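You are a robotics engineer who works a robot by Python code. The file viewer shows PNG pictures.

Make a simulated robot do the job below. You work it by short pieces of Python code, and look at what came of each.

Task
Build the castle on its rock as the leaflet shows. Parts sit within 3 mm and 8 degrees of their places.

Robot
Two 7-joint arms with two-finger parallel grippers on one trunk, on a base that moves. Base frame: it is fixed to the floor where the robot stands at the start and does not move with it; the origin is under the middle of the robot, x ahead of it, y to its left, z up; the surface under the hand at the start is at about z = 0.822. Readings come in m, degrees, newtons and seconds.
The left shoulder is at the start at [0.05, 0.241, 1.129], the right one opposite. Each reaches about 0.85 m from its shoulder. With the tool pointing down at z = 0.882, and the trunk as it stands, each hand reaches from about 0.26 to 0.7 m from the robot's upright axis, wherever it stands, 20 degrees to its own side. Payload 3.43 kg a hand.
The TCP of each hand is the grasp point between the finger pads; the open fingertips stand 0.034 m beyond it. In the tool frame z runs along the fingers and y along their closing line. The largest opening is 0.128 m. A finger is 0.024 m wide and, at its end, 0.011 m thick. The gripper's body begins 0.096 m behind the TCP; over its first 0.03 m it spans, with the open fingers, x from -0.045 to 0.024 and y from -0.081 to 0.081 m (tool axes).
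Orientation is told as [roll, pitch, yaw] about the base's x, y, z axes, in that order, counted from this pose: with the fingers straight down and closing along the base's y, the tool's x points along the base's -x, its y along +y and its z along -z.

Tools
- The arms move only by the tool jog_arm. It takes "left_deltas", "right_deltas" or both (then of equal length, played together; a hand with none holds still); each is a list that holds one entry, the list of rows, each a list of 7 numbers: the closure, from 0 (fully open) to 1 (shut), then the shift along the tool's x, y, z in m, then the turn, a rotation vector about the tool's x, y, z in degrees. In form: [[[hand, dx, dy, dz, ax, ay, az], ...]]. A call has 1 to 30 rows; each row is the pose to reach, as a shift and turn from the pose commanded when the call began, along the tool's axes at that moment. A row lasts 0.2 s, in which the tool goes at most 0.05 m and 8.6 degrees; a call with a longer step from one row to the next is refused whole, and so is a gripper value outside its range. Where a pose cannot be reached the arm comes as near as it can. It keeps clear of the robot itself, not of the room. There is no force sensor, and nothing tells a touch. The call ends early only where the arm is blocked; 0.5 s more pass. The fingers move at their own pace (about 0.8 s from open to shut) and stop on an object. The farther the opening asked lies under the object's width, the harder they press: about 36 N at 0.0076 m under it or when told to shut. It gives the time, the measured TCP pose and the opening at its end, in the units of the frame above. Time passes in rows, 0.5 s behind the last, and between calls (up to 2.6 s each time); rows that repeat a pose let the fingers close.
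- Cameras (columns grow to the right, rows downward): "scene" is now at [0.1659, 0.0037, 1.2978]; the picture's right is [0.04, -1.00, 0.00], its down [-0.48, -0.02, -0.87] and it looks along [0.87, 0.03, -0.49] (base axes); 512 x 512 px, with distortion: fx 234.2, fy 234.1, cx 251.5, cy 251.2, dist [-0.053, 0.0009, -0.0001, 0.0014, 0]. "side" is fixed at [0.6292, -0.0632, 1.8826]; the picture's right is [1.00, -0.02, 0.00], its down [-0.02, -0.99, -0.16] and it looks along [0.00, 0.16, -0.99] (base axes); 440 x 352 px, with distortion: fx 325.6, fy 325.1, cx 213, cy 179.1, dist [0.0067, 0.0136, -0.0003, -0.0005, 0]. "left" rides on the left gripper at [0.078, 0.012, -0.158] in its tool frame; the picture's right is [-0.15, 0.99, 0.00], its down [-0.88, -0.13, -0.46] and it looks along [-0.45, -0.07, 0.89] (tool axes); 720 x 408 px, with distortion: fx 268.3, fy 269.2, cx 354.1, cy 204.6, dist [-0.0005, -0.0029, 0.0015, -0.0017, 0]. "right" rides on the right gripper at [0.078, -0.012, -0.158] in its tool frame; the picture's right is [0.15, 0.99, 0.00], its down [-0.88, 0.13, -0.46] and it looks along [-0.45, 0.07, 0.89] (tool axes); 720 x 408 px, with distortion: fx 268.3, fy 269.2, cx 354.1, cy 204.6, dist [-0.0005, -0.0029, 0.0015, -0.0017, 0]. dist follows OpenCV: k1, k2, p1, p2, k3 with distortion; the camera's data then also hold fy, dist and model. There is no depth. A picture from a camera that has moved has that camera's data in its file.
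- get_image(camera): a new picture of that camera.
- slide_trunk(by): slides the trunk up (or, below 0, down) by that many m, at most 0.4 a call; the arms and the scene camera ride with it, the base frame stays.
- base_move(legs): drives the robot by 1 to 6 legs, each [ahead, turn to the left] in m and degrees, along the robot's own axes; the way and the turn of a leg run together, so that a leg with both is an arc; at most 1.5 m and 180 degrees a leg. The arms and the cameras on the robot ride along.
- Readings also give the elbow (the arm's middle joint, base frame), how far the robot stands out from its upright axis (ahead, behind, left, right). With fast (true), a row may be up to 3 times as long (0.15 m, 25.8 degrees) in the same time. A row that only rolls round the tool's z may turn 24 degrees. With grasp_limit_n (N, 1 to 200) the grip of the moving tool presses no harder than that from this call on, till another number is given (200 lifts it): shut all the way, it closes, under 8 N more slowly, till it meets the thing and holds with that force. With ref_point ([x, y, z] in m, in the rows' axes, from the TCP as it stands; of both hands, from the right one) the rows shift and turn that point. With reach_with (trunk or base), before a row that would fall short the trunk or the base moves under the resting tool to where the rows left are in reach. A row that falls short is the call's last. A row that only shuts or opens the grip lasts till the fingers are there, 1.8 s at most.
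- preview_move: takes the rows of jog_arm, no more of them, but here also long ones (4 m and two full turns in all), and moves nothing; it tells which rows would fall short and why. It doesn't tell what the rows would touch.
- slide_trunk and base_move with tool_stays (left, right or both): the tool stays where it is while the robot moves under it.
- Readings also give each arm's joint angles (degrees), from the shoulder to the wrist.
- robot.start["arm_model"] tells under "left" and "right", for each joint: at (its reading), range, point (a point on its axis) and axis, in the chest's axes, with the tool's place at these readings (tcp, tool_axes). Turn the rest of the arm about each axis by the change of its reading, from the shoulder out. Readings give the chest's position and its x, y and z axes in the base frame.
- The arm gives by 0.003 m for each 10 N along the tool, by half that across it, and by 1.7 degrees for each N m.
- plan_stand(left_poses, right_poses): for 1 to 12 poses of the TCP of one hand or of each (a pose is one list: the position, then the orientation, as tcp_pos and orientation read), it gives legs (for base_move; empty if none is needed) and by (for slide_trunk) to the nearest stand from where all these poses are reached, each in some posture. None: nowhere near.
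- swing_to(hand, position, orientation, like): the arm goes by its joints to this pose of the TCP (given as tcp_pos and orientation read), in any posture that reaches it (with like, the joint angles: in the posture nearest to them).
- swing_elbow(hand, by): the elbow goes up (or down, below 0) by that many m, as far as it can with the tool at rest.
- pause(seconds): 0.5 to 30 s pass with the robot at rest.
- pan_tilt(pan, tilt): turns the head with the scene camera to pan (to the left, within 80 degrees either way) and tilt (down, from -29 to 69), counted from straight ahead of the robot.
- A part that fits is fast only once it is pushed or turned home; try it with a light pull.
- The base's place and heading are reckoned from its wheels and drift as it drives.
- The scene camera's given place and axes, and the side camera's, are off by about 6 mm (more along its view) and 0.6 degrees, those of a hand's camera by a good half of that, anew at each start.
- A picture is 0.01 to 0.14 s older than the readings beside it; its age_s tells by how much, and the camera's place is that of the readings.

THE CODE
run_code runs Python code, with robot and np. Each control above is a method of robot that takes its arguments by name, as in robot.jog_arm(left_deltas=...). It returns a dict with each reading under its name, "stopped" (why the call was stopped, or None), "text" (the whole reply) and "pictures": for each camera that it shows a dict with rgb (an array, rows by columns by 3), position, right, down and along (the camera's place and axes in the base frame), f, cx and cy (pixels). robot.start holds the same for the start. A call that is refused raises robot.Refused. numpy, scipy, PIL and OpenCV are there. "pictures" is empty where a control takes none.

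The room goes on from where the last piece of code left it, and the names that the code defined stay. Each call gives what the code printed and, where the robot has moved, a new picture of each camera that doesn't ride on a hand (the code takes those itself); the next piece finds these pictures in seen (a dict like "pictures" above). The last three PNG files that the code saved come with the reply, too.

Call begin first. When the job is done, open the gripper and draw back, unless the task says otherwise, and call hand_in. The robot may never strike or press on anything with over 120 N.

Request:
begin()

```text
The code runs in /workdir/runs/start0.
clock: 0.0
left_tcp_pos: [0.4166, 0.2797, 1.148]
left_orientation: [0.0, 0.1, 0.1]
left_width: 0.1279
left_joint angles: [-24.2, 138.4, 44.3, 93.2, 133.7, -95.2, 34.3]
left_elbow: [0.1606, 0.4347, 1.3437]
right_tcp_pos: [0.6019, -0.1226, 1.087]
right_orientation: [0.0, 0.0, 0.1]
right_width: 0.1281
right_joint angles: [109.5, 4.3, -90.4, 32.1, -80.3, 106.9, -150.8]
right_elbow: [0.3432, -0.2446, 1.2308]
trunk travel left (down, up): [-0.3, 0.101]
robot x, y, heading: [-0.0027, 0.0034, -0.2]
stands out: [0.649, 0.28, 0.511, 0.305]
chest position: [0.0001, 0.0002, 1.1283]
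chest axes: [[1.0, 0.0, 0.0], [0.0, 1.0, 0.0], [0.0, 0.0, 1.0]]
head pan, tilt: [2.2, 29.0]
at 0 s; pictures: scene, side
```

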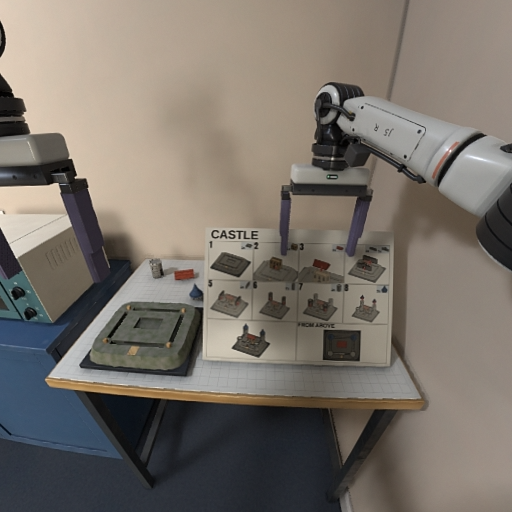

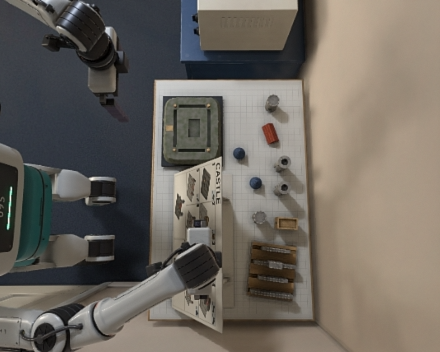

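```python
import numpy as np, cv2, json
from PIL import Image
print(robot.start.keys())
print(robot.start['arm_model'])
def save(name,rgb,scale=1,crop=None):
    im=Image.fromarray(rgb)
    if crop: im=im.crop(crop)
    if scale!=1: im=im.resize((int(im.width*scale),int(im.height*scale)),Image.LANCZOS)
    im.save(name)
r=robot.get_image(camera='right'); print(r['text']); pr=r['pictures']['right']; print({k:v for k,v in pr.items() if k!='rgb'})
save('r.png',pr['rgb'],2)
r=robot.get_image(camera='side'); ps=r['pictures']['side']; save('s.png',ps['rgb'],5,(140,70,330,330))
r=robot.get_image(camera='scene'); pc=r['pictures']['scene']; save('c.png',pc['rgb'],5,(190,220,410,380))
```

```text
dict_keys(['stopped', 'text', 'clock', 'left_tcp_pos', 'left_orientation', 'left_width', 'left_joint angles', 'left_elbow', 'right_tcp_pos', 'right_orientation', 'right_width', 'right_joint angles', 'right_elbow', 'trunk travel left (down, up)', 'robot x, y, heading', 'stands out', 'chest position', 'chest axes', 'head pan, tilt', 'pictures', 'arm_model'])
{'left': {'at': [-24.2, 138.45, 44.34, 93.24, 133.74, -95.19, 34.26], 'range': [[-66.0, 170.0], [-23.0, 147.0], [-147.0, 147.0], [2.0, 144.0], [-164.0, 164.0], [-115.0, 115.0], [-172.0, 172.0]], 'point': [[0.05, 0.1768, 0.0], [0.05, 0.2412, 0.0], [0.0785, 0.3028, 0.0635], [0.162, 0.4363, 0.2142], [0.2481, 0.3952, 0.2367], [0.4161, 0.281, 0.2552], [0.4162, 0.2811, 0.2002]], 'axis': [[0.0, -1.0, 0.0], [0.9121, 0.0, -0.41], [-0.3068, -0.6633, -0.6826], [0.4431, 0.5352, -0.7192], [-0.8237, 0.5597, -0.0909], [-0.562, -0.8271, -0.0004], [-0.0005, -0.0001, 1.0]], 'slides': [False, False, False, False, False, False, False], 'tcp': [0.4163, 0.2811, 0.0192], 'tool_axes': [[-1.0, -0.0011, -0.0005], [-0.0011, 1.0, 0.0001], [0.0005, 0.0001, -1.0]]},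 'right': {'at': [109.47, 4.32, -90.43, 32.13, -80.29, 106.9, -150.81], 'range': [[-66.0, 170.0], [-23.0, 147.0], [-147.0, 147.0], [2.0, 144.0], [-164.0, 164.0], [-115.0, 115.0], [-172.0, 172.0]], 'point': [[0.05, -0.1767, 0.0], [0.05, -0.2411, 0.0], [0.1374, -0.2482, 0.0309], [0.3429, -0.2445, 0.1034], [0.4319, -0.2174, 0.1346], [0.6022, -0.1223, 0.1939], [0.6023, -0.1223, 0.1389]], 'axis': [[0.0, -1.0, 0.0], [0.3333, 0.0, -0.9428], [0.9401, -0.0753, 0.3323], [-0.3327, 0.0075, 0.943], [0.8352, 0.4666, 0.291], [-0.4877, 0.873, -0.0001], [0.0003, 0.0001, -1.0]], 'slides': [False, False, False, False, False, False, False], 'tcp': [0.6023, -0.1222, -0.0421], 'tool_axes': [[-1.0, 0.0001, -0.0003], [0.0001, 1.0, 0.0001], [0.0003, 0.0001, -1.0]]}}
taken
{'position': array([ 0.5247, -0.1335,  1.245 ]), 'right': array([-1.441e-01,  9.895e-01,  6.000e-04]), 'down': array([0.8807, 0.1279, 0.4561]), 'along': array([ 0.4512,  0.0662, -0.89  ]), 'f': 268.3, 'cx': 354.1, 'cy': 204.6, 'fy': 269.2, 'dist': array([-0.0005, -0.0029,  0.0015, -0.0017,  0.    ]), 'model': 'radial', 'age_s': 0.052}
at 0 s; pictures: r.png, s.png, c.png
```

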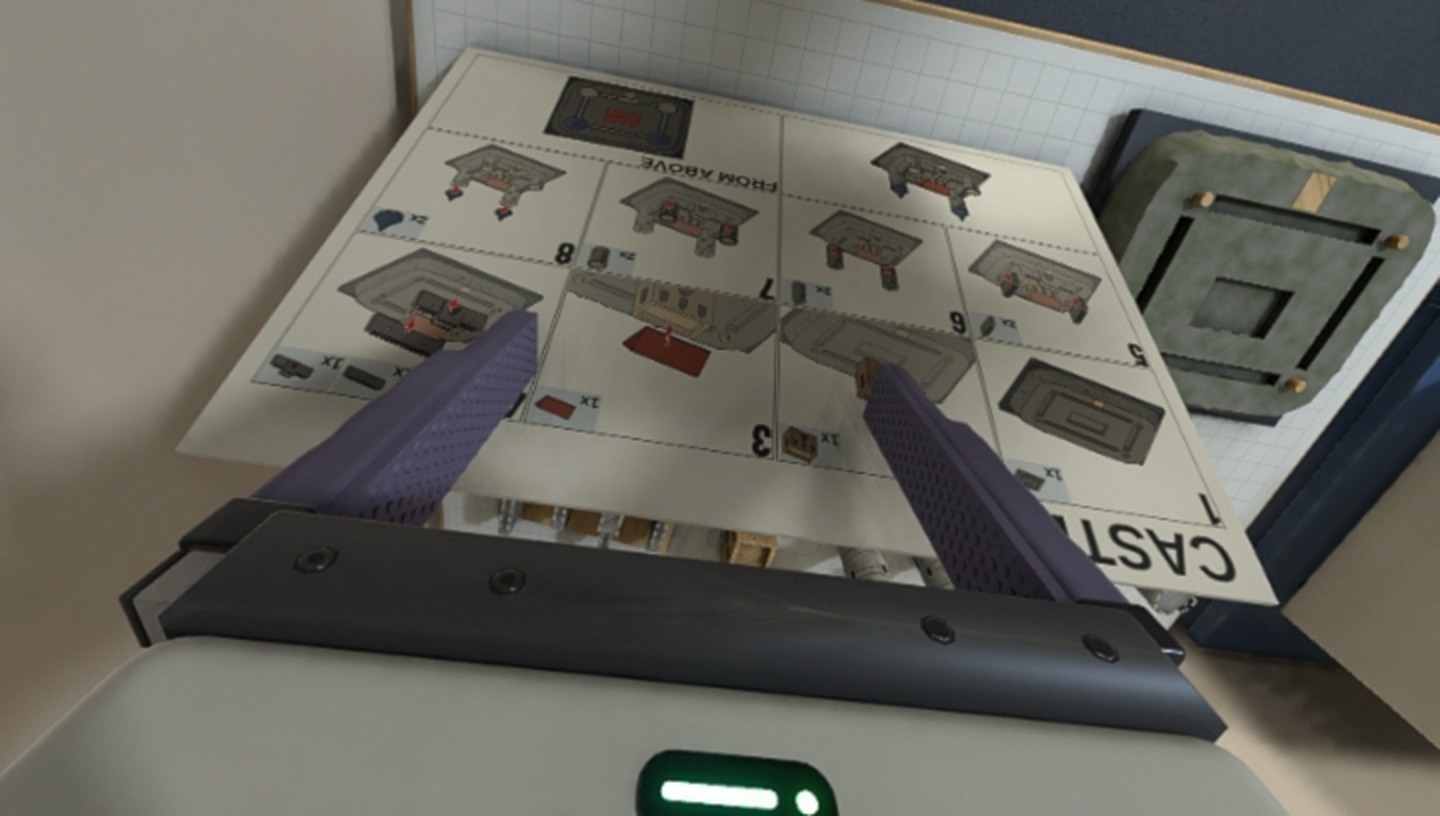

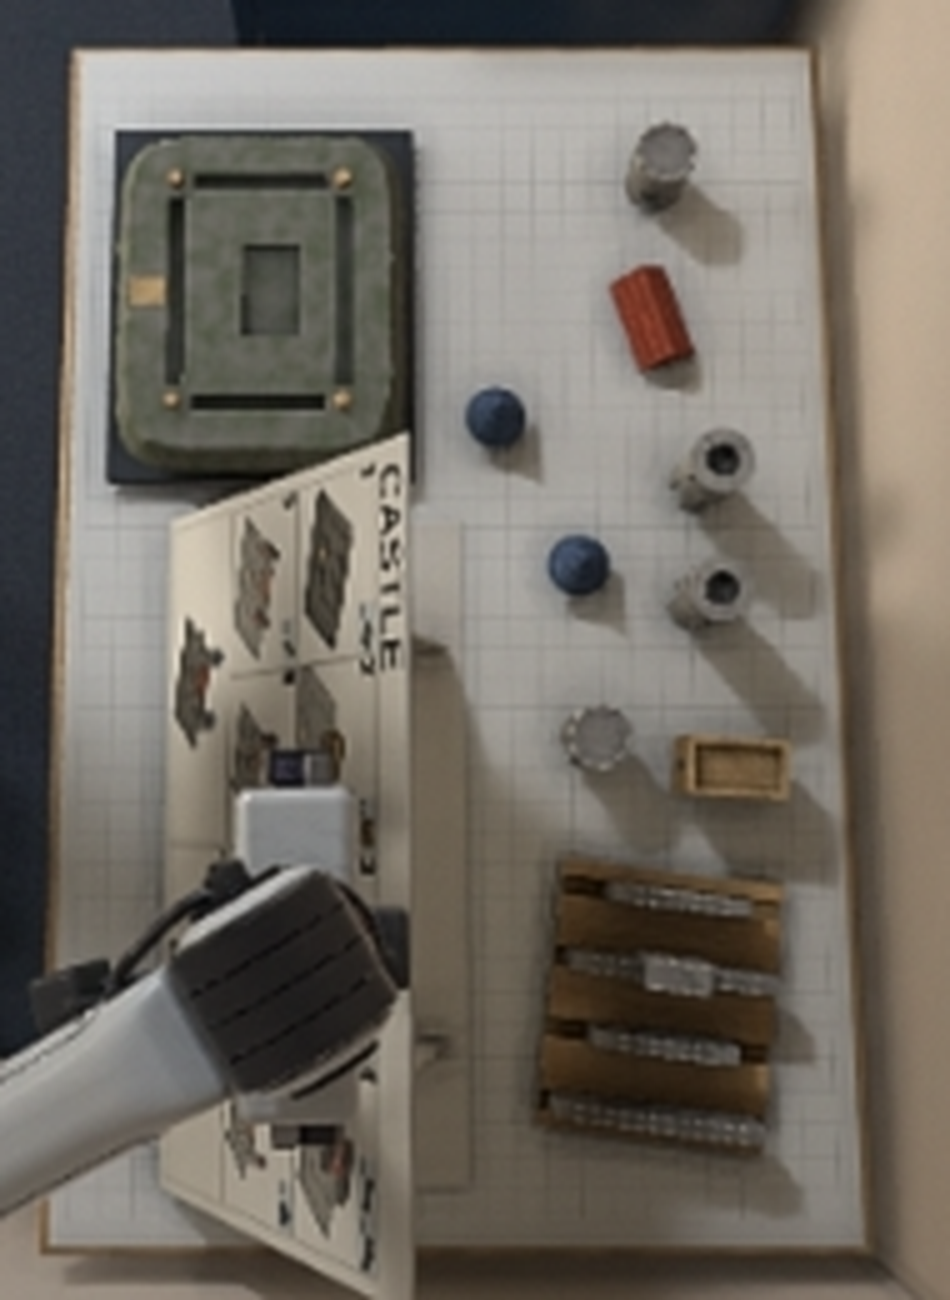

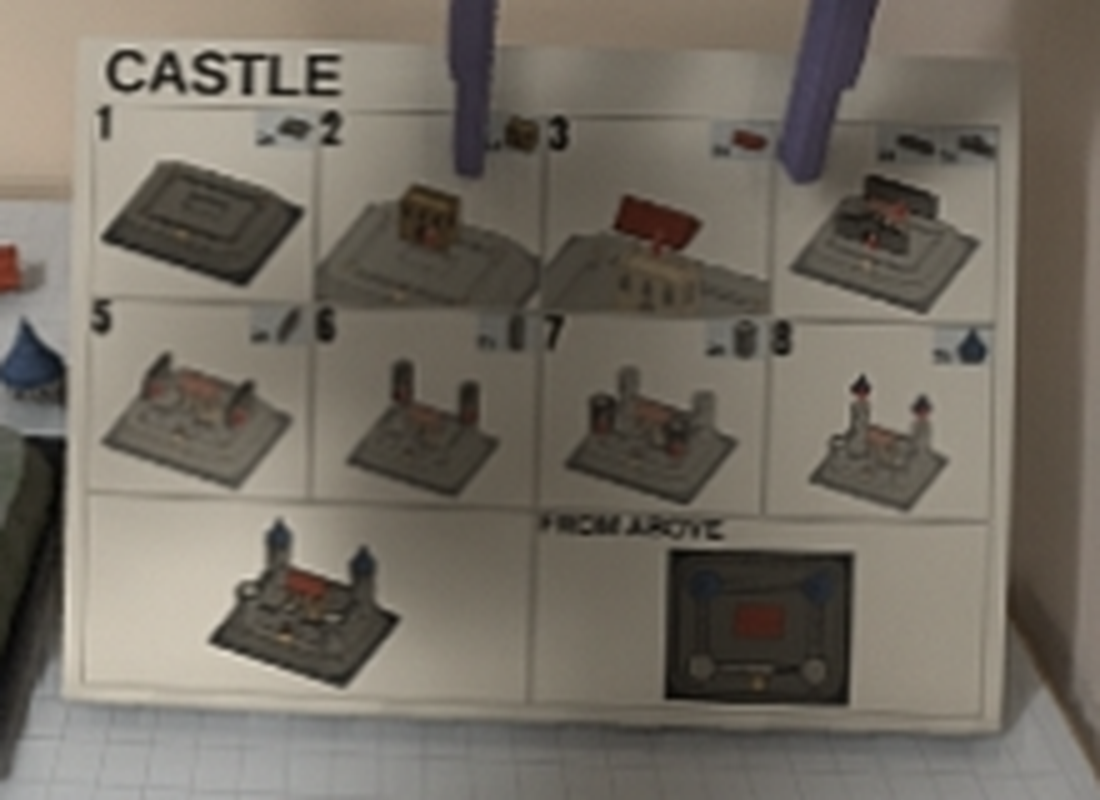

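```python
from scipy.spatial.transform import Rotation as Rot
from scipy.optimize import least_squares
np.set_printoptions(precision=4,suppress=True,linewidth=150)
R0=np.diag([-1.,1,-1])
def ori2R(o): return Rot.from_euler('xyz',o,degrees=True).as_matrix()@R0
def R2ori(R): return Rot.from_matrix(R@R0.T).as_euler('xyz',degrees=True)
def camK(p): return np.array([[p['f'],0,p['cx']],[0,p.get('fy',p['f']),p['cy']],[0,0,1.]])
def camR(p):
    M=np.array([p['right'],p['down'],p['along']],float); u,s,vt=np.linalg.svd(M); return u@vt
def ray(p,uv):
    n=cv2.undistortPoints(np.array([[uv]],float),camK(p),np.array(p.get('dist',np.zeros(5)),float))[0,0]
    d=camR(p).T@np.array([n[0],n[1],1]); return np.array(p['position'],float),d/np.linalg.norm(d)
def onz(p,uv,z):
    o,d=ray(p,uv); return o+d*(z-o[2])/d[2]
def proj(p,X):
    X=np.atleast_2d(np.array(X,float)); Xc=(X-np.array(p['position']))@camR(p).T
    uv,_=cv2.projectPoints(Xc,np.zeros(3),np.zeros(3),camK(p),np.array(p.get('dist',np.zeros(5)),float)); return uv[:,0]
def tri(obs):
    A=np.zeros((3,3));b=np.zeros(3);rs=[]
    for p,uv in obs:
        o,d=ray(p,uv);M=np.eye(3)-np.outer(d,d);A+=M;b+=M@o;rs.append((o,M))
    X=np.linalg.solve(A,b); return X,np.array([np.linalg.norm(M@(X-o)) for o,M in rs])
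def S(u,v): return (140+u/5-0.4,70+v/5-0.4)
def C(u,v): return (190+u/5-0.4,220+v/5-0.4)
print('leaflet TL',tri([(ps,S(408,433)),(pc,C(78,40)),(pr,(1277/2,603/2))]))
print('leaflet BL',tri([(ps,S(172,520)),(pc,C(63,697)),(pr,(1068/2,168/2))]))
print('leaflet BR',tri([(ps,S(158,1190)),(pc,C(1000,730)),(pr,(470/2,47/2))]))
print('leaflet TR',tri([(pc,C(1020,58)),(pr,(178/2,450/2))]))
for n,uv in dict(t1=(73,48),t2=(815,48),t3=(868,1250),t4=(43,1252),rockc=(270,290),tow1=(655,185),roof=(652,320),cone1=(496,417),cone2=(579,565),tall1=(697,487),tall2=(697,605),tow2=(590,740),keep=(725,768),rack1=(560,860),rack2=(783,885),rack3=(760,1155),rack4=(535,1130),foot1=(462,525),foot2=(470,1188)).items():
    print(n,onz(ps,S(*uv),0.822))
print(robot.start['pictures'].keys())
```

```text
leaflet TL (array([0.6562, 0.1248, 1.0855]), array([0.0037, 0.0043, 0.0036]))
leaflet BL (array([0.5061, 0.1291, 0.8213]), array([0.0022, 0.002 , 0.0019]))
leaflet BR (array([ 0.4964, -0.2927,  0.8286]), array([0.0012, 0.0011, 0.0008]))
leaflet TR (array([ 0.6423, -0.2925,  1.0913]), array([0.0017, 0.0017]))
t1 [0.4372 0.4616 0.822 ]
t2 [0.9512 0.4501 0.822 ]
t3 [ 0.9317 -0.3394  0.822 ]
t4 [ 0.4238 -0.3293  0.822 ]
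rockc [0.5713 0.2843 0.822 ]
tow1 [0.8355 0.3531 0.822 ]
roof [0.8287 0.2575 0.822 ]
cone1 [0.7211 0.1927 0.822 ]
cone2 [0.7723 0.0914 0.822 ]
tall1 [0.8528 0.142  0.822 ]
tall2 [0.8486 0.0631 0.822 ]
tow2 [ 0.7745 -0.0234  0.822 ]
keep [ 0.8609 -0.0433  0.822 ]
rack1 [ 0.752  -0.0994  0.822 ]
rack2 [ 0.8936 -0.1182  0.822 ]
rack3 [ 0.8688 -0.2823  0.822 ]
rack4 [ 0.7295 -0.2644  0.822 ]
foot1 [0.6961 0.1199 0.822 ]
foot2 [ 0.6879 -0.2979  0.822 ]
dict_keys(['scene', 'right', 'left', 'side'])
at 0 s; pictures: none, as the robot has not moved
```

```python
last=dict(robot.start)
cmd={}; grip={'left':0.0,'right':0.0}
def meas(h,r=None):
    r=r or last
    return np.array(r[h+'_tcp_pos'],float),ori2R(r[h+'_orientation'])
for h in ('left','right'): cmd[h]=meas(h)
def upd(r):
    for k,v in r.items():
        if k not in('pictures',): last[k]=v
def mkrows(h,wps,g=None,step=0.04,ast=7.5,start=None):
    # wps: list of (p,R); returns list of absolute poses
    p0,Ra=start or cmd[h]; out=[]
    for p1,Rb in wps:
        rv=Rot.from_matrix(Ra.T@Rb).as_rotvec()
        n=max(1,int(np.ceil(max(np.linalg.norm(p1-p0)/step,np.degrees(np.linalg.norm(rv))/ast)-1e-9)))
        for i in range(1,n+1):
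            out.append((p0+(p1-p0)*i/n,Ra@Rot.from_rotvec(rv*i/n).as_matrix()))
        p0,Ra=p1,Rb
    return out
def rel(h,poses,g):
    p0,Ra=cmd[h]
    return [[float(g)]+[float(x) for x in Ra.T@(p-p0)]+[float(x) for x in Rot.from_matrix(Ra.T@R).as_rotvec(degrees=True)] for p,R in poses]
def toR(o,h):
    if o is None: return cmd[h][1]
    o=np.array(o,float)
    return o if o.shape==(3,3) else ori2R(o)
def status(h):
    p,R=meas(h); pc_,Rc=cmd[h]
    print(h,'t=%.1f'%last['clock'],'pos',p,'ori',np.array(last[h+'_orientation']),'w',last[h+'_width'],'err mm',np.round((p-pc_)*1000,1),'deg',np.round(Rot.from_matrix(R@Rc.T).as_rotvec(degrees=True),1),'q',last[h+'_joint angles'],'elb',last[h+'_elbow'])
def path(h,wps,g=None,step=0.04,ast=7.5,hold=0,quiet=False,**kw):
    if g is not None: grip[h]=g
    poses=mkrows(h,[(np.array(p,float),toR(o,h)) for p,o in wps],step=step,ast=ast)
    poses+= [poses[-1]]*hold
    ok=True
    while poses:
        ch,poses=poses[:30],poses[30:]
        r=robot.jog_arm(**{h+'_deltas':[rel(h,ch,grip[h])]},**kw); upd(r)
        cmd[h]=ch[-1]
        p,R=meas(h)
        if r['stopped'] or np.linalg.norm(p-cmd[h][0])>0.012:
            print('STOPPED/short:',r['stopped'],r['text'][:600]); status(h); cmd[h]=(p,R); ok=False; break
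    if not quiet: status(h)
    return ok
def go(h,p,o=None,**kw): return path(h,[(p,o)],**kw)
def prev(h,wps):
    poses=mkrows(h,[(np.array(p,float),toR(o,h)) for p,o in wps],step=0.2,ast=40)
    r=robot.preview_move(**{h+'_deltas':[rel(h,poses,grip[h])]}); print(r['text']); return r
def pic(c):
    r=robot.get_image(camera=c); return r['pictures'][c]
prev('right',[((0.50,-0.12,1.087),(0,0,0)),((0.52,-0.18,0.98),(0,-35,0))])
r=robot.jog_arm(right_deltas=[[[0,0.03,0,0,0,0,0],[0,0.06,0,0,0,0,0],[0,0.1,0,0,0,0,0]]]); upd(r); print(r['text']); print(r['pictures'].keys())
cmd['right']=(cmd['right'][0]+cmd['right'][1]@np.array([0.1,0,0]),cmd['right'][1]); status('right')
```

```text
every row is in reach
clock: 1.1
left_tcp_pos: [0.4164, 0.2802, 1.1478]
left_orientation: [0.0, 0.1, 0.1]
left_width: 0.1279
left_joint angles: [-24.2, 138.4, 44.3, 93.3, 133.7, -95.2, 34.3]
left_elbow: [0.1606, 0.4347, 1.3437]
right_tcp_pos: [0.5495, -0.1198, 1.0859]
right_orientation: [-0.3, -0.6, 0.1]
right_width: 0.1281
right_joint angles: [110.2, 16.7, -88.2, 60.3, -77.2, 105.9, -134.4]
right_elbow: [0.3379, -0.3115, 1.2349]
right joints allow a turn about the tool's z of: [310.0, -30.0]
trunk travel left (down, up): [-0.3, 0.101]
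robot x, y, heading: [-0.0027, 0.0034, -0.2]
stands out: [0.596, 0.28, 0.512, 0.374]
chest position: [-0.0001, 0.0007, 1.1284]
chest axes: [[1.0, -0.0001, 0.0002], [0.0001, 1.0, -0.0007], [-0.0002, 0.0007, 1.0]]
head pan, tilt: [2.2, 29.0]
stopped in row 3 (right hand): the arm was blocked; the commanded pose is now the measured one
dict_keys([])
right t=1.1 pos [ 0.5495 -0.1198  1.0859] ori [-0.3 -0.6  0.1] w 0.1281 err mm [47.6  3.  -1.1] deg [-0.3 -0.6 -0. ] q [110.2, 16.7, -88.2, 60.3, -77.2, 105.9, -134.4] elb [0.3379, -0.3115, 1.2349]
at 1 s; pictures: scene, side
```

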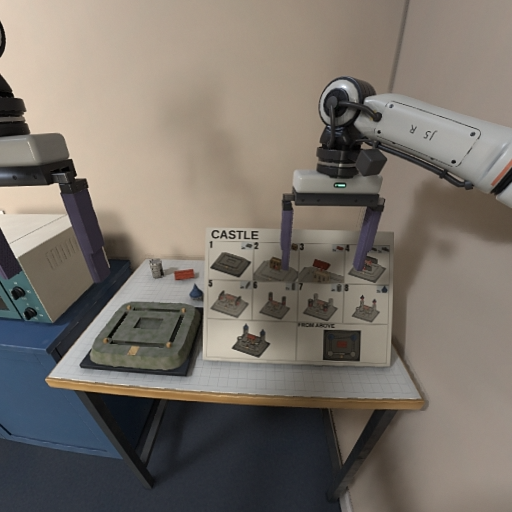

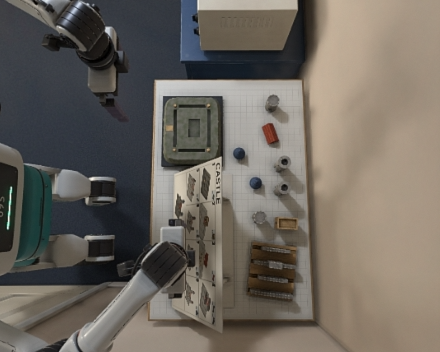

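```python
cmd['right']=meas('right')
ps=pic('side'); save('s.png',ps['rgb'],3)
r=robot.pan_tilt(pan=-65,tilt=25); upd(r); print(r['pictures'].keys())
pc=pic('scene'); save('c.png',pc['rgb'],2)
r=robot.pan_tilt(pan=-50,tilt=65); upd(r)
pc2=pic('scene'); save('c2.png',pc2['rgb'],2)
```

```text
dict_keys([])
at 4 s; pictures: scene, side, s.png, c.png, c2.png
```

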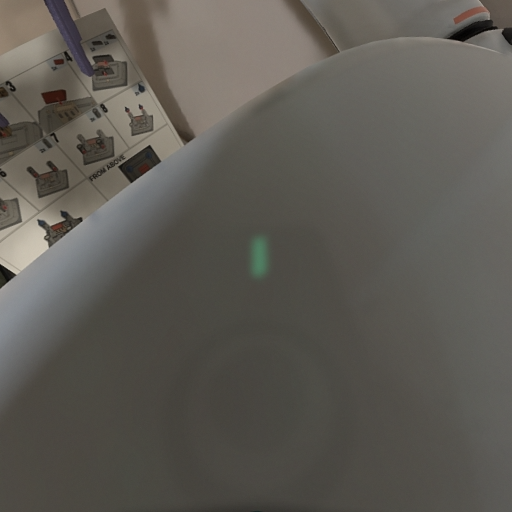

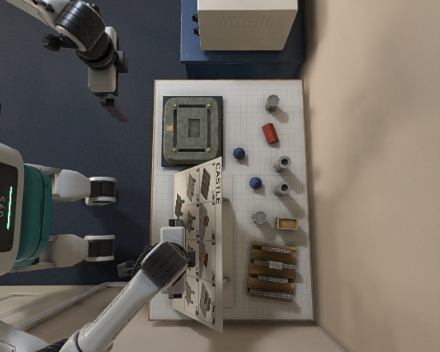

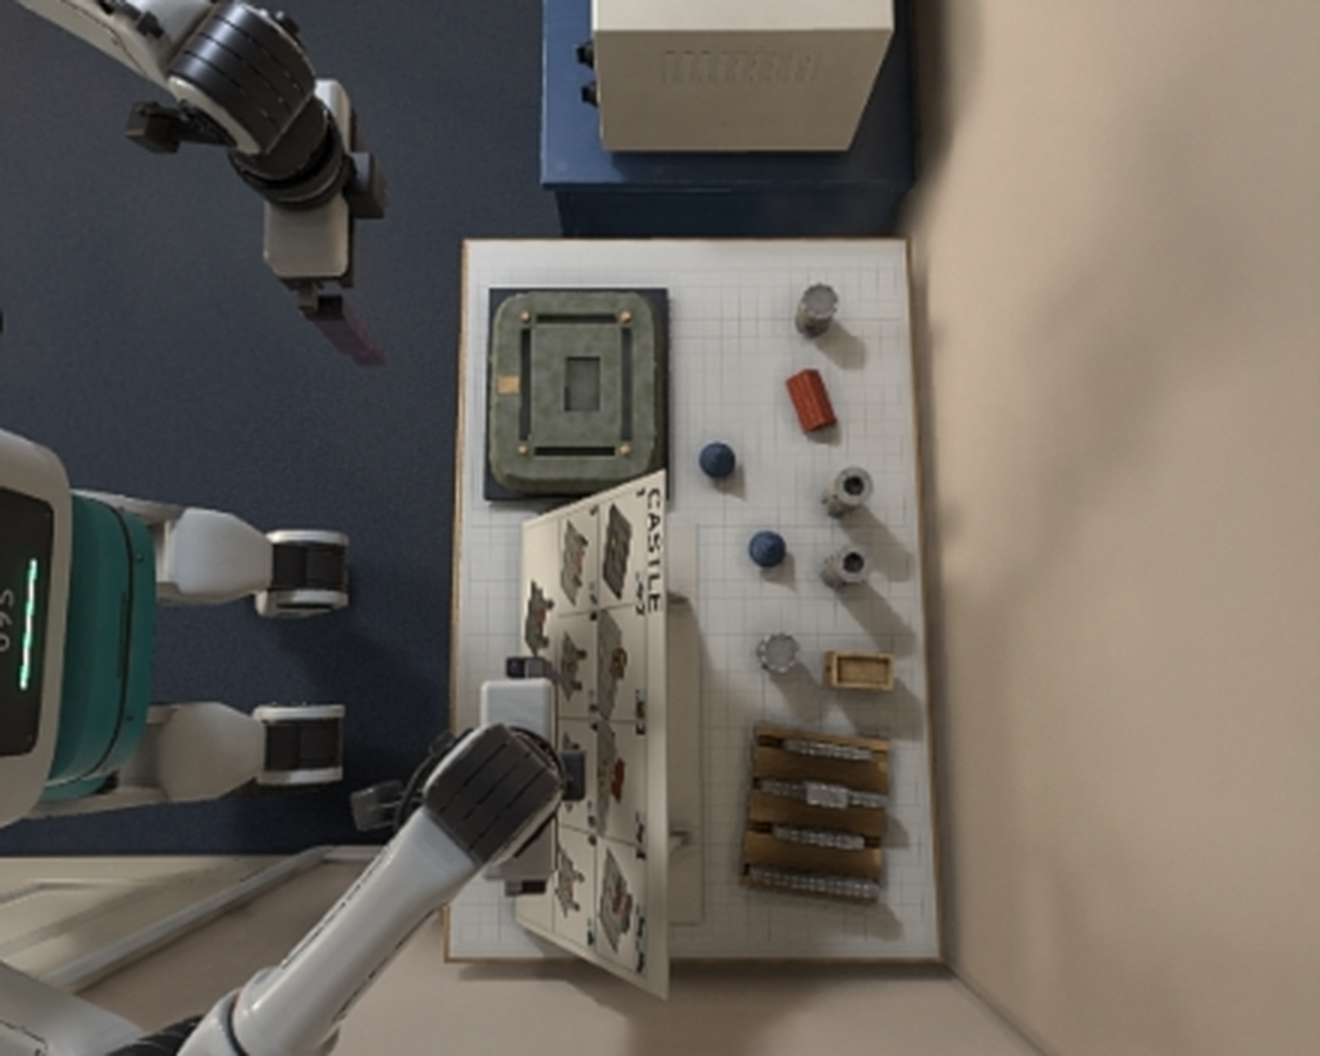

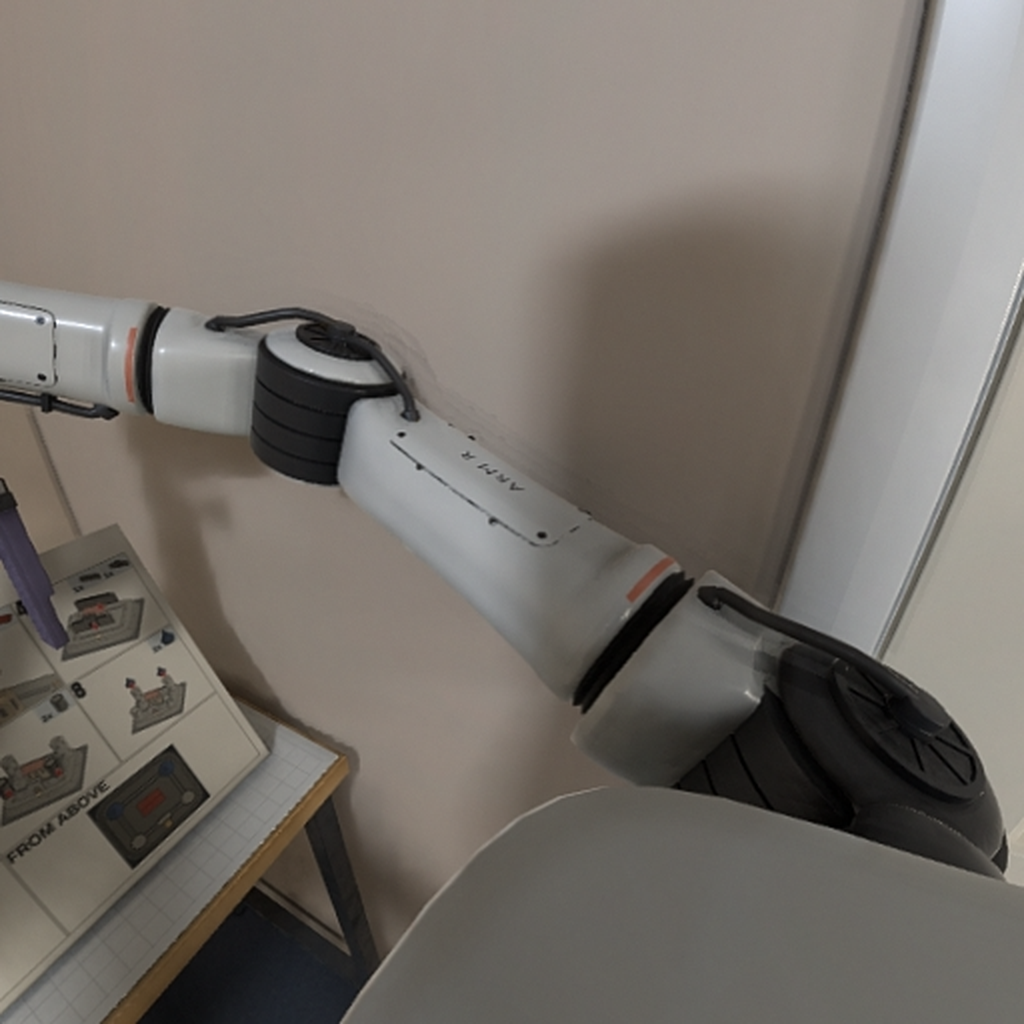

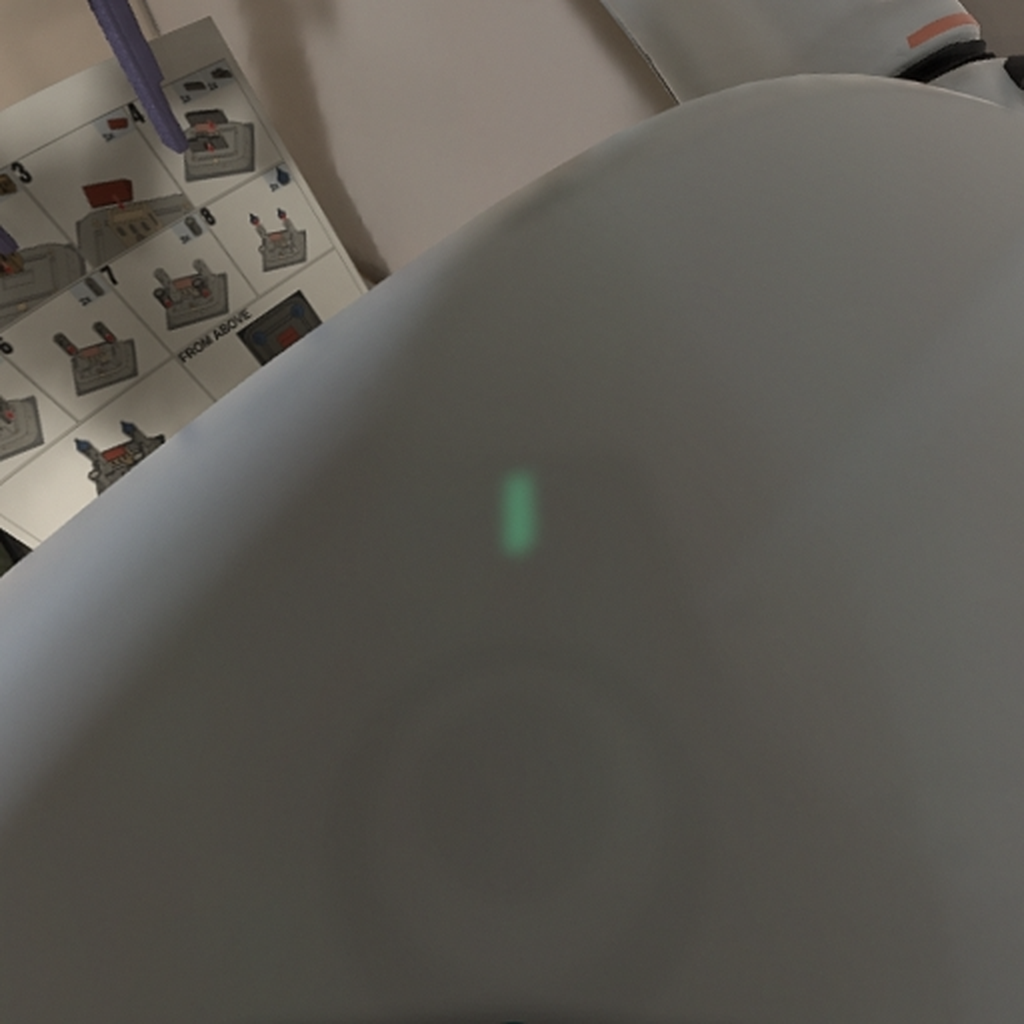

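```python
go('right',(0.585,-0.118,1.09),(0,0,0),step=0.015)
print(last['stands out'])
r=robot.slide_trunk(by=0.09); upd(r); print(r['text'])
for h in ('left','right'): cmd[h]=meas(h)
r=robot.pan_tilt(pan=35,tilt=25); upd(r)
pc=pic('scene'); save('c.png',pc['rgb'],2)
AM=robot.start['arm_model']
def fk(h,q,full=False):
    m=AM[h]; T=np.eye(4); pts=[]
    for i in range(7):
        a=np.array(m['axis'][i]);a=a/np.linalg.norm(a);p=np.array(m['point'][i])
        pts.append(T[:3,:3]@p+T[:3,3])
        Ri=Rot.from_rotvec(a*np.radians(q[i]-m['at'][i])).as_matrix()
        Ti=np.eye(4);Ti[:3,:3]=Ri;Ti[:3,3]=p-Ri@p;T=T@Ti
    p=T[:3,:3]@np.array(m['tcp'])+T[:3,3]; R=T[:3,:3]@np.array(m['tool_axes']).T
    return (p,R,np.array(pts)) if full else (p,R)
def chest():
    return np.array(last['chest position']),np.array(last['chest axes']).T
for h in ('left','right'):
    p,R,pts=fk(h,last[h+'_joint angles'],True); c,A=chest(); print(h,c+A@p,R2ori(A@R),c+A@pts[3])
```

```text
right t=5.3 pos [ 0.5859 -0.1189  1.0875] ori [0.2 0.3 0. ] w 0.1281 err mm [ 0.9 -0.9 -2.5] deg [ 0.2  0.3 -0. ] q [109.8, 8.5, -89.2, 41.6, -79.1, 107.1, -145.1] elb [0.3405, -0.2649, 1.2356]
[0.635, 0.28, 0.511, 0.329]
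clock: 7.0
left_tcp_pos: [0.4165, 0.2807, 1.2362]
left_orientation: [0.0, 0.1, 0.1]
left_width: 0.1279
left_joint angles: [-24.2, 138.5, 44.5, 92.9, 133.8, -95.5, 34.2]
left_elbow: [0.1618, 0.4339, 1.4309]
right_tcp_pos: [0.5867, -0.1195, 1.1781]
right_orientation: [0.1, 0.0, 0.0]
right_width: 0.1281
right_joint angles: [110.0, 8.5, -89.1, 41.6, -79.2, 107.2, -145.0]
right_elbow: [0.3416, -0.2665, 1.3219]
trunk travel left (down, up): [-0.39, 0.011]
robot x, y, heading: [-0.0027, 0.0034, -0.2]
stands out: [0.634, 0.28, 0.511, 0.329]
chest position: [-0.0001, 0.0, 1.2163]
chest axes: [[1.0, 0.0, -0.0003], [0.0, 1.0, 0.0], [0.0003, 0.0, 1.0]]
head pan, tilt: [-50.0, 65.1]
left [0.4158 0.2807 1.2376] [-0.0154  0.0294  0.0615] [0.1618 0.4356 1.4311]
right [ 0.5855 -0.1193  1.1789] [ 0.1773  0.0834 -0.0717] [ 0.3404 -0.2671  1.3226]
at 9 s; pictures: scene, side, c.png
```

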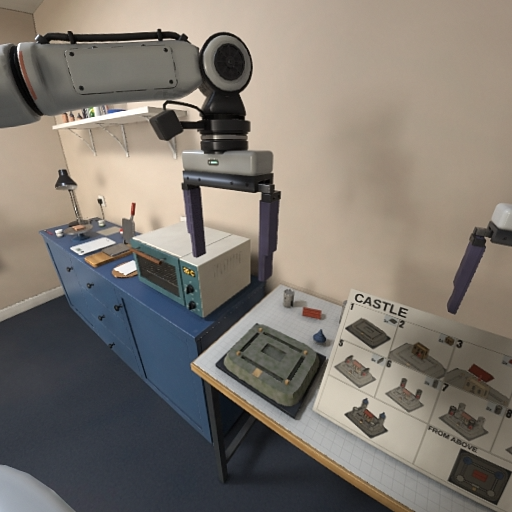

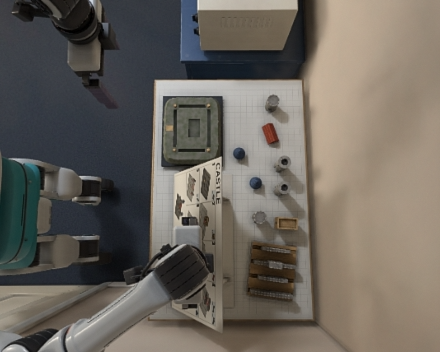

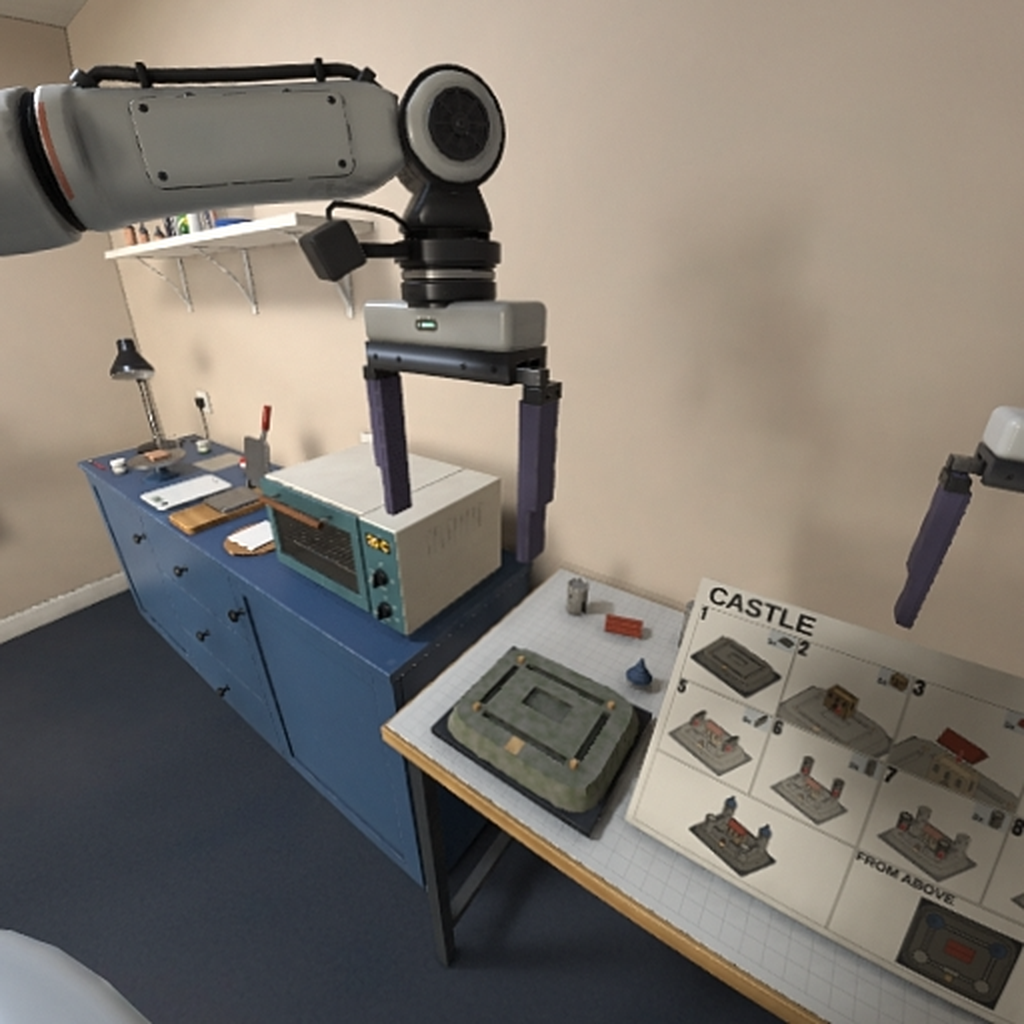

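```python
ps=pic('side')
def S3(u,v): return (u/3-1/3,v/3-1/3)
def C2(u,v): return (u/2-.25,v/2-.25)
print('oven top FR',tri([(ps,S3(596,30)),(pc,C2(393,530))]))
print('oven top BR',tri([(ps,S3(892,30)),(pc,C2(500,477))]))
print('cab FR',tri([(ps,S3(542,185)),(pc,C2(397,676))]))
print('table FL',tri([(ps,S3(463,240)),(pc,C2(383,730))]))
print('table BL',tri([(ps,S3(909,240)),(pc,C2(559,570))]))
def ik(h,p,R,q0,c,A,elb=None,w=0.02):
    lo,hi=np.array(AM[h]['range']).T
    pl=A.T@(np.array(p)-c); Rl=A.T@R
    def f(q):
        pp,RR,pts=fk(h,q,True)
        e=[(pp-pl)*100,Rot.from_matrix(RR@Rl.T).as_rotvec()*20,(q-q0)*1e-4]
        if elb is not None: e.append([(pts[3][2]+c[2]-elb)*w*100])
        return np.concatenate(e)
    s=least_squares(f,np.clip(q0,lo+1,hi-1),bounds=(lo,hi),max_nfev=80)
    pp,RR,pts=fk(h,s.x,True)
    return s.x,np.linalg.norm(pp-pl),c+pts@A.T
def stand(x,y,hd,z=1.2163): return np.array([x,y,z]),Rot.from_euler('z',hd,degrees=True).as_matrix()
c,A=stand(0.19,0.2,30)
q0=np.array(last['right_joint angles'])
for n,p,yaw in [('rack',(0.80,-0.26,0.875),-8),('rack1',(0.82,-0.11,0.875),-8),('keep',(0.86,-0.045,0.87),0),('tall',(0.85,0.14,0.9),0),('tow1',(0.835,0.353,0.87),0),('rock',(0.57,0.28,0.9),0),('rock',(0.57,0.28,0.9),-90),('rock',(0.57,0.28,0.9),90),('rockFR',(0.51,0.21,0.9),0),('rackup',(0.80,-0.26,1.18),-8),('tow1up',(0.835,0.353,1.0),0)]:
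    for el in (1.5,):
        q,e,pts=ik('right',p,ori2R((0,0,yaw)),q0,c,A,elb=el); print(n,yaw,np.round(q),round(e,4),pts[3],pts[5])
```

```text
oven top FR (array([0.5977, 0.5799, 1.0271]), array([0.0077, 0.0077]))
oven top BR (array([0.8848, 0.5715, 1.0278]), array([0.0064, 0.0064]))
cab FR (array([0.5261, 0.5394, 0.7961]), array([0.001, 0.001]))
table FL (array([0.4334, 0.4685, 0.8058]), array([0.0006, 0.0006]))
table BL (array([0.9564, 0.4616, 0.8041]), array([0.0042, 0.0042]))
rack -8 [ -10.   96.  -23.   66.  -69.   63. -172.] 0.0003 [ 0.5282 -0.2399  1.2389] [ 0.7996 -0.2593  1.1111]
rack1 -8 [ 120.   79. -147.   80.  -78.   64. -146.] 0.0001 [ 0.5663 -0.2094  1.2378] [ 0.8201 -0.11    1.111 ]
keep 0 [ 111.   62. -147.   70.  -65.   59. -154.] 0.0 [ 0.6179 -0.1428  1.2551] [ 0.86  -0.045  1.106]
tall 0 [ 111.   39. -147.   72.  -56.   57. -136.] 0.0001 [ 0.6527 -0.0277  1.2889] [0.8499 0.1399 1.136 ]
tow1 0 [  93.    4. -147.   32.  -37.   66. -135.] 0.0002 [0.6275 0.1632 1.2138] [0.8346 0.3526 1.1061]
rock 0 [ 125.   11. -147.  118.  -70.   35.  -73.] 0.0 [0.6054 0.1031 1.3766] [0.57   0.2799 1.136 ]
rock -90 [ 125.   11. -147.  118.  -70.   35.   17.] 0.0 [0.6053 0.1032 1.3766] [0.5699 0.2799 1.136 ]
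rock 90 [ 125.   11. -147.  118.  -69.   35. -163.] 0.0 [0.6053 0.1032 1.3766] [0.57  0.28  1.136]
rockFR 0 [ 126.   19. -147.  137.  -94.   37.  -48.] 0.0001 [0.6157 0.0637 1.3765] [0.51   0.2099 1.1361]
rackup -8 [ 170.   78. -147.   55.  -94.  115. -172.] 0.0042 [ 0.53   -0.2296  1.2874] [ 0.8011 -0.2548  1.4148]
tow1up 0 [ 108.    6. -147.   40.  -34.   75. -134.] 0.0001 [0.623  0.1484 1.2974] [0.8347 0.3527 1.236 ]
at 9 s; pictures: none, as the robot has not moved
```

```python
r=robot.pan_tilt(pan=0,tilt=30); upd(r)
r=robot.base_move(legs=[[0.06,25]]); upd(r); print(r['text'])
for h in ('left','right'): cmd[h]=meas(h)
```

```text
clock: 12.4
left_tcp_pos: [0.3184, 0.4414, 1.239]
left_orientation: [-0.1, 0.0, 24.8]
left_width: 0.1279
left_joint angles: [-24.2, 138.6, 44.5, 92.9, 133.8, -95.5, 34.2]
left_elbow: [0.0227, 0.4775, 1.4309]
right_tcp_pos: [0.6377, 0.1481, 1.1801]
right_orientation: [0.2, 0.2, 24.6]
right_width: 0.1281
right_joint angles: [110.1, 8.7, -89.0, 42.0, -79.2, 107.3, -144.8]
right_elbow: [0.4778, -0.0886, 1.3254]
trunk travel left (down, up): [-0.388, 0.013]
robot x, y, heading: [0.0554, 0.0118, 24.6]
stands out: [0.633, 0.28, 0.511, 0.33]
chest position: [0.0573, 0.0131, 1.2159]
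chest axes: [[0.9091, 0.4167, -0.0001], [-0.4167, 0.9091, -0.0002], [0.0, 0.0002, 1.0]]
head pan, tilt: [0.0, 30.1]
at 12 s; pictures: scene, side
```

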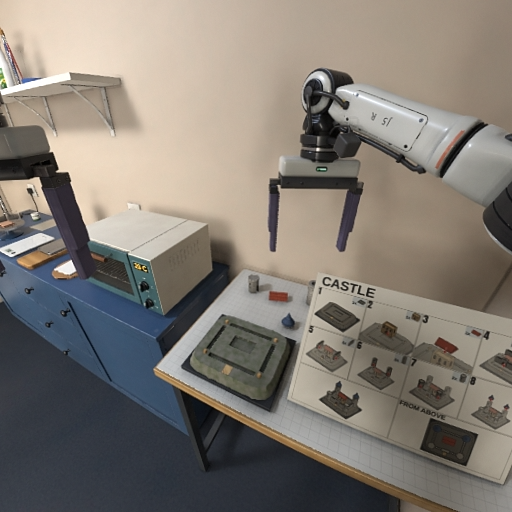

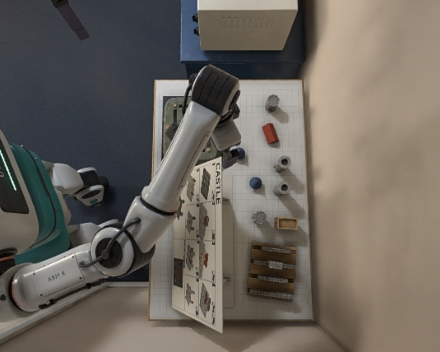

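```python
LBL=np.array([0.5061,0.1291,0.8213]);LBR=np.array([0.4964,-0.2927,0.8246]);LTL=np.array([0.6562,0.1248,1.0875])
def rectify(p,O,ex,ey,w,h,res):
    xs=(np.arange(int(w/res))+.5)*res; ys=(np.arange(int(h/res))+.5)*res
    X=O+xs[None,:,None]*ex+ys[:,None,None]*ey
    Xc=(X.reshape(-1,3)-np.array(p['position']))@camR(p).T
    x=Xc[:,0]/Xc[:,2];y=Xc[:,1]/Xc[:,2];k1,k2,p1,p2,k3=p['dist'];r2=x*x+y*y;f=1+k1*r2+k2*r2*r2
    u=p['f']*(x*f+2*p1*x*y+p2*(r2+2*x*x))+p['cx'];v=p['fy']*(y*f+p1*(r2+2*y*y)+2*p2*x*y)+p['cy']
    return cv2.remap(p['rgb'],u.reshape(len(ys),len(xs)).astype(np.float32),v.reshape(len(ys),len(xs)).astype(np.float32),cv2.INTER_CUBIC)
lex=(LBR-LBL)/np.linalg.norm(LBR-LBL); ley=(LBL-LTL); ley-=lex*(ley@lex); ley/=np.linalg.norm(ley)
save('l.png',rectify(pr,LTL-0.01*lex-0.01*ley,lex,ley,0.44,0.325,0.0003))
c,A=chest()
q=np.array(last['left_joint angles'])
for p,o in [((0.40,0.25,1.10),(0,-20,0)),((0.50,0.03,0.99),(0,-35,0)),((0.50,-0.18,0.99),(0,-35,0))]:
    q,e,pts=ik('left',p,ori2R(o),q,c,A); print(np.round(q),e,pts[3],pts[5])
prev('left',[((0.40,0.25,1.10),(0,-20,0)),((0.50,0.03,0.99),(0,-35,0))]);
```

```text
[-53. 147.  72. 121. 101. -67.  61.] 4.441402398408362e-08 [0.1372 0.4832 1.3751] [0.3192 0.25   1.3217]
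[-66. 147.  64. 130.  57. -33.  86.] 0.14702646157829444 [0.1655 0.4972 1.3174] [0.2979 0.2507 1.2075]
[-66. 147.  69. 135.  56. -25.  91.] 0.300108752120178 [0.1655 0.4965 1.319 ] [0.2728 0.2324 1.2237]
left hand would fall short: row 3, 4 (row 3: joint 1, 2 at its end (1 is at the shoulder); short by 0.121 m and 7.0 degrees; another posture of the arm reaches the last pose; with reach_with the robot looks for a place from which the rows are in reach)
at 12 s; pictures: scene, side, l.png
```

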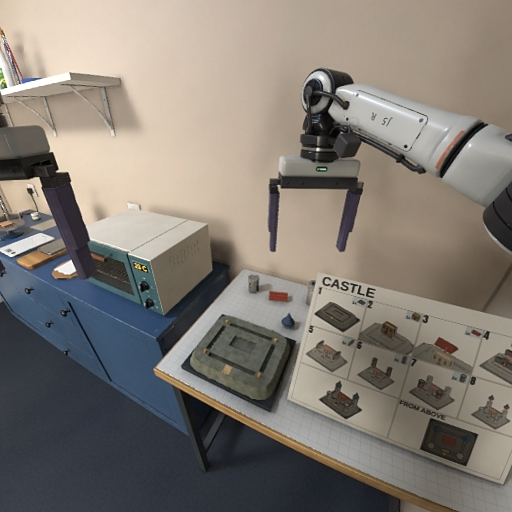

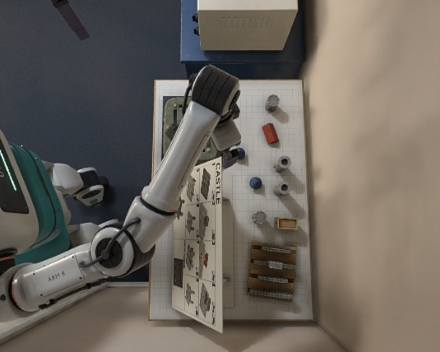

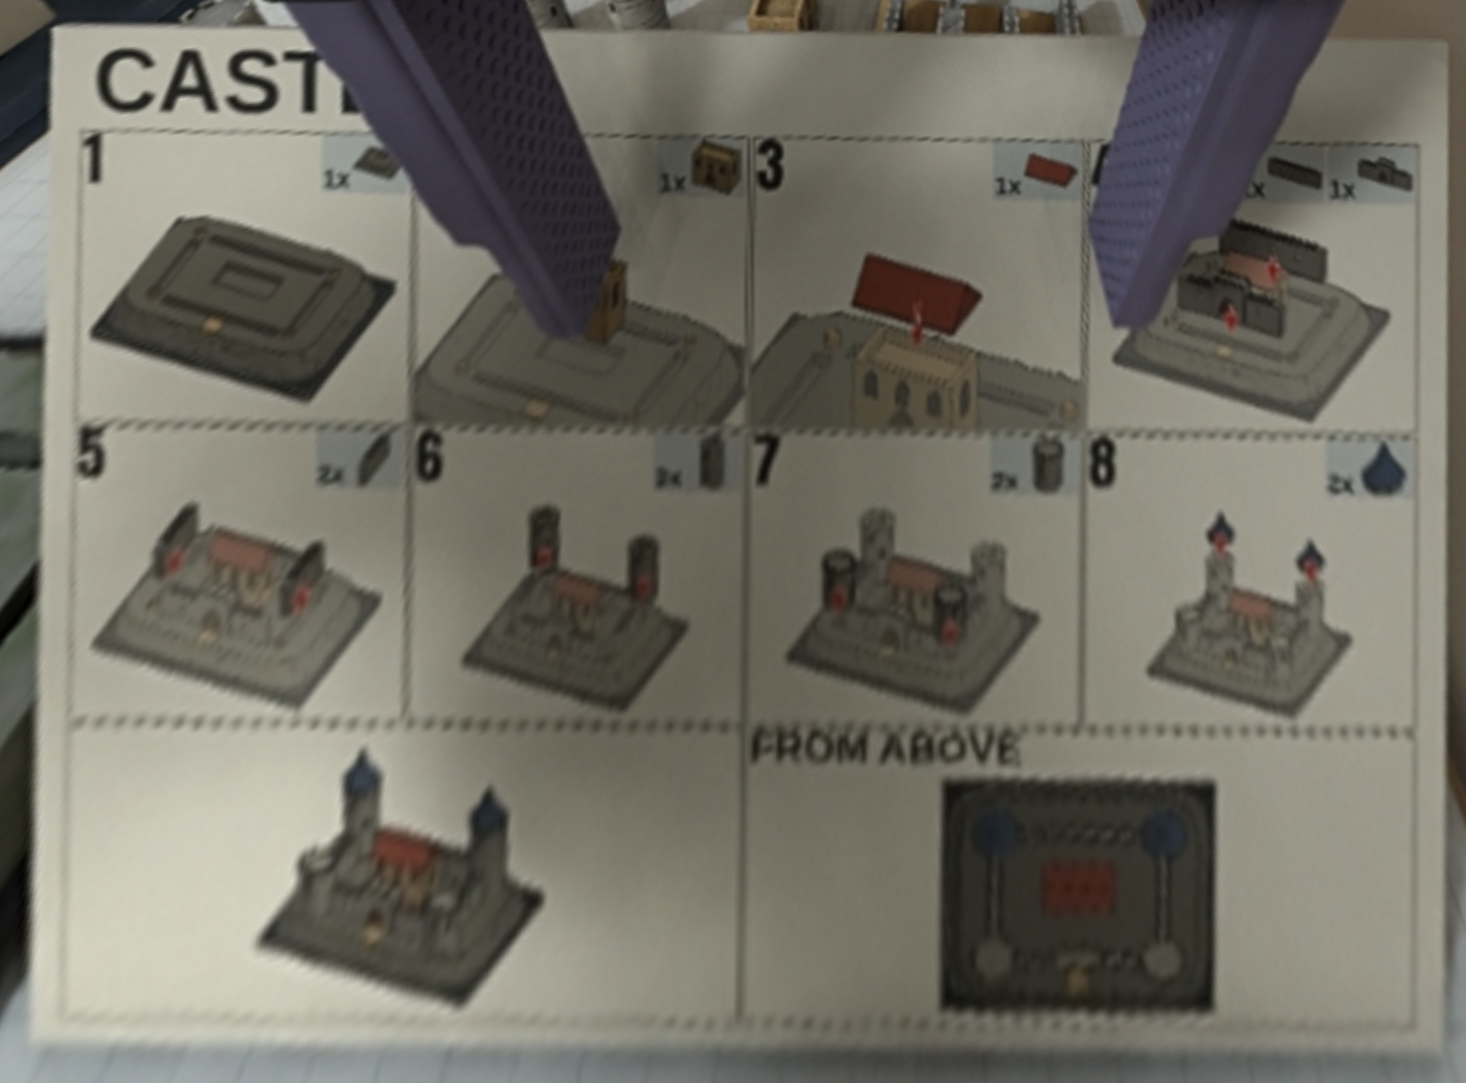

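```python
rng=np.random.default_rng(0)
def sols(h,p,o,c,A,n=25,elb=None):
    lo,hi=np.array(AM[h]['range']).T; out=[]
    for i in range(n):
        q,e,pts=ik(h,p,ori2R(o),rng.uniform(lo,hi),c,A,elb=elb)
        if e<0.002:
            m=np.min(np.minimum(q-lo,hi-q)); out.append((m,q,pts))
    out.sort(key=lambda t:-t[0])
    for m,q,pts in out[:8]: print(round(m),np.round(q),pts[3],pts[5])
    return out
s=sols('left',(0.50,-0.05,0.99),(0,-35,0),c,A)
print()
s=sols('left',(0.33,0.35,1.1),(0,-35,0),c,A)
```

```text
1 [  84.  -22.  -92.   86. -130.   86.  -95.] [0.3115 0.2459 1.1874] [ 0.3648 -0.05    1.1834]
1 [ 77. -22. -87.  86.  42. -91.  80.] [0.3062 0.2433 1.1525] [ 0.3646 -0.05    1.1832]
1 [  87.  -22.  -94.   86. -127.   84.  -93.] [0.3124 0.2456 1.2005] [ 0.3648 -0.05    1.1834]
1 [  74.  -22.  -86.   86. -140.   93. -102.] [0.3037 0.2415 1.142 ] [ 0.3648 -0.05    1.1834]
0 [ 90. -23. -96.  86.  55. -82.  88.] [0.3128 0.2446 1.2138] [ 0.3646 -0.05    1.1832]
0 [  91.  -23.  -96.   86. -124.   81.  -91.] [0.3128 0.2443 1.2161] [ 0.3648 -0.05    1.1834]
0 [ 93. -23. -98.  86.  58. -79.  90.] [0.3124 0.2426 1.2286] [ 0.3646 -0.05    1.1832]
0 [ 94. -23. -98.  86.  59. -79.  90.] [0.3123 0.2421 1.2318] [ 0.3646 -0.05    1.1832]

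0 [ 140.   68. -123.  144.  -95.   62. -127.] [-0.0315  0.5474  1.3096] [0.1947 0.3501 1.2934]
0 [101.  71. -81. 144.  82. -76.  51.] [-0.0118  0.5624  1.2419] [0.1946 0.35   1.2932]
0 [ 140.   68. -123.  144.   85.  -62.   53.] [-0.0314  0.5476  1.309 ] [0.1946 0.35   1.2932]
0 [-10. 132.  22. 144.  91. -36.  54.] [-0.0434  0.4821  1.4208] [0.1946 0.35   1.2932]
0 [-66. 109.  86. 144.  83. -72.  51.] [-0.0187  0.5596  1.2624] [0.1946 0.35   1.2932]
0 [  -4.  147.   12.  144.  -81.   20. -130.] [-0.0338  0.4188  1.4762] [0.1947 0.3501 1.2934]
at 12 s; pictures: none, as the robot has not moved
```

```python
r=robot.base_move(legs=[[0.095,45],[0.11,0],[0,-40]]); upd(r); print(r['text'])
for h in ('left','right'): cmd[h]=meas(h)
```

```text
clock: 17.6
left_tcp_pos: [0.3826, 0.6294, 1.2377]
left_orientation: [0.0, 0.0, 29.3]
left_width: 0.1279
left_joint angles: [-24.2, 138.6, 44.5, 93.0, 133.8, -95.5, 34.2]
left_elbow: [0.0865, 0.6411, 1.4316]
right_tcp_pos: [0.7254, 0.3645, 1.179]
right_orientation: [0.3, 0.0, 29.3]
right_width: 0.1281
right_joint angles: [110.0, 8.6, -89.0, 41.8, -79.2, 107.3, -144.9]
right_elbow: [0.5877, 0.1152, 1.3242]
trunk travel left (down, up): [-0.388, 0.013]
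robot x, y, heading: [0.1541, 0.1773, 29.5]
stands out: [0.633, 0.28, 0.511, 0.329]
chest position: [0.1579, 0.18, 1.2162]
chest axes: [[0.8716, 0.4902, 0.0001], [-0.4902, 0.8716, -0.0006], [-0.0004, 0.0005, 1.0]]
head pan, tilt: [0.0, 30.1]
at 18 s; pictures: scene, side
```

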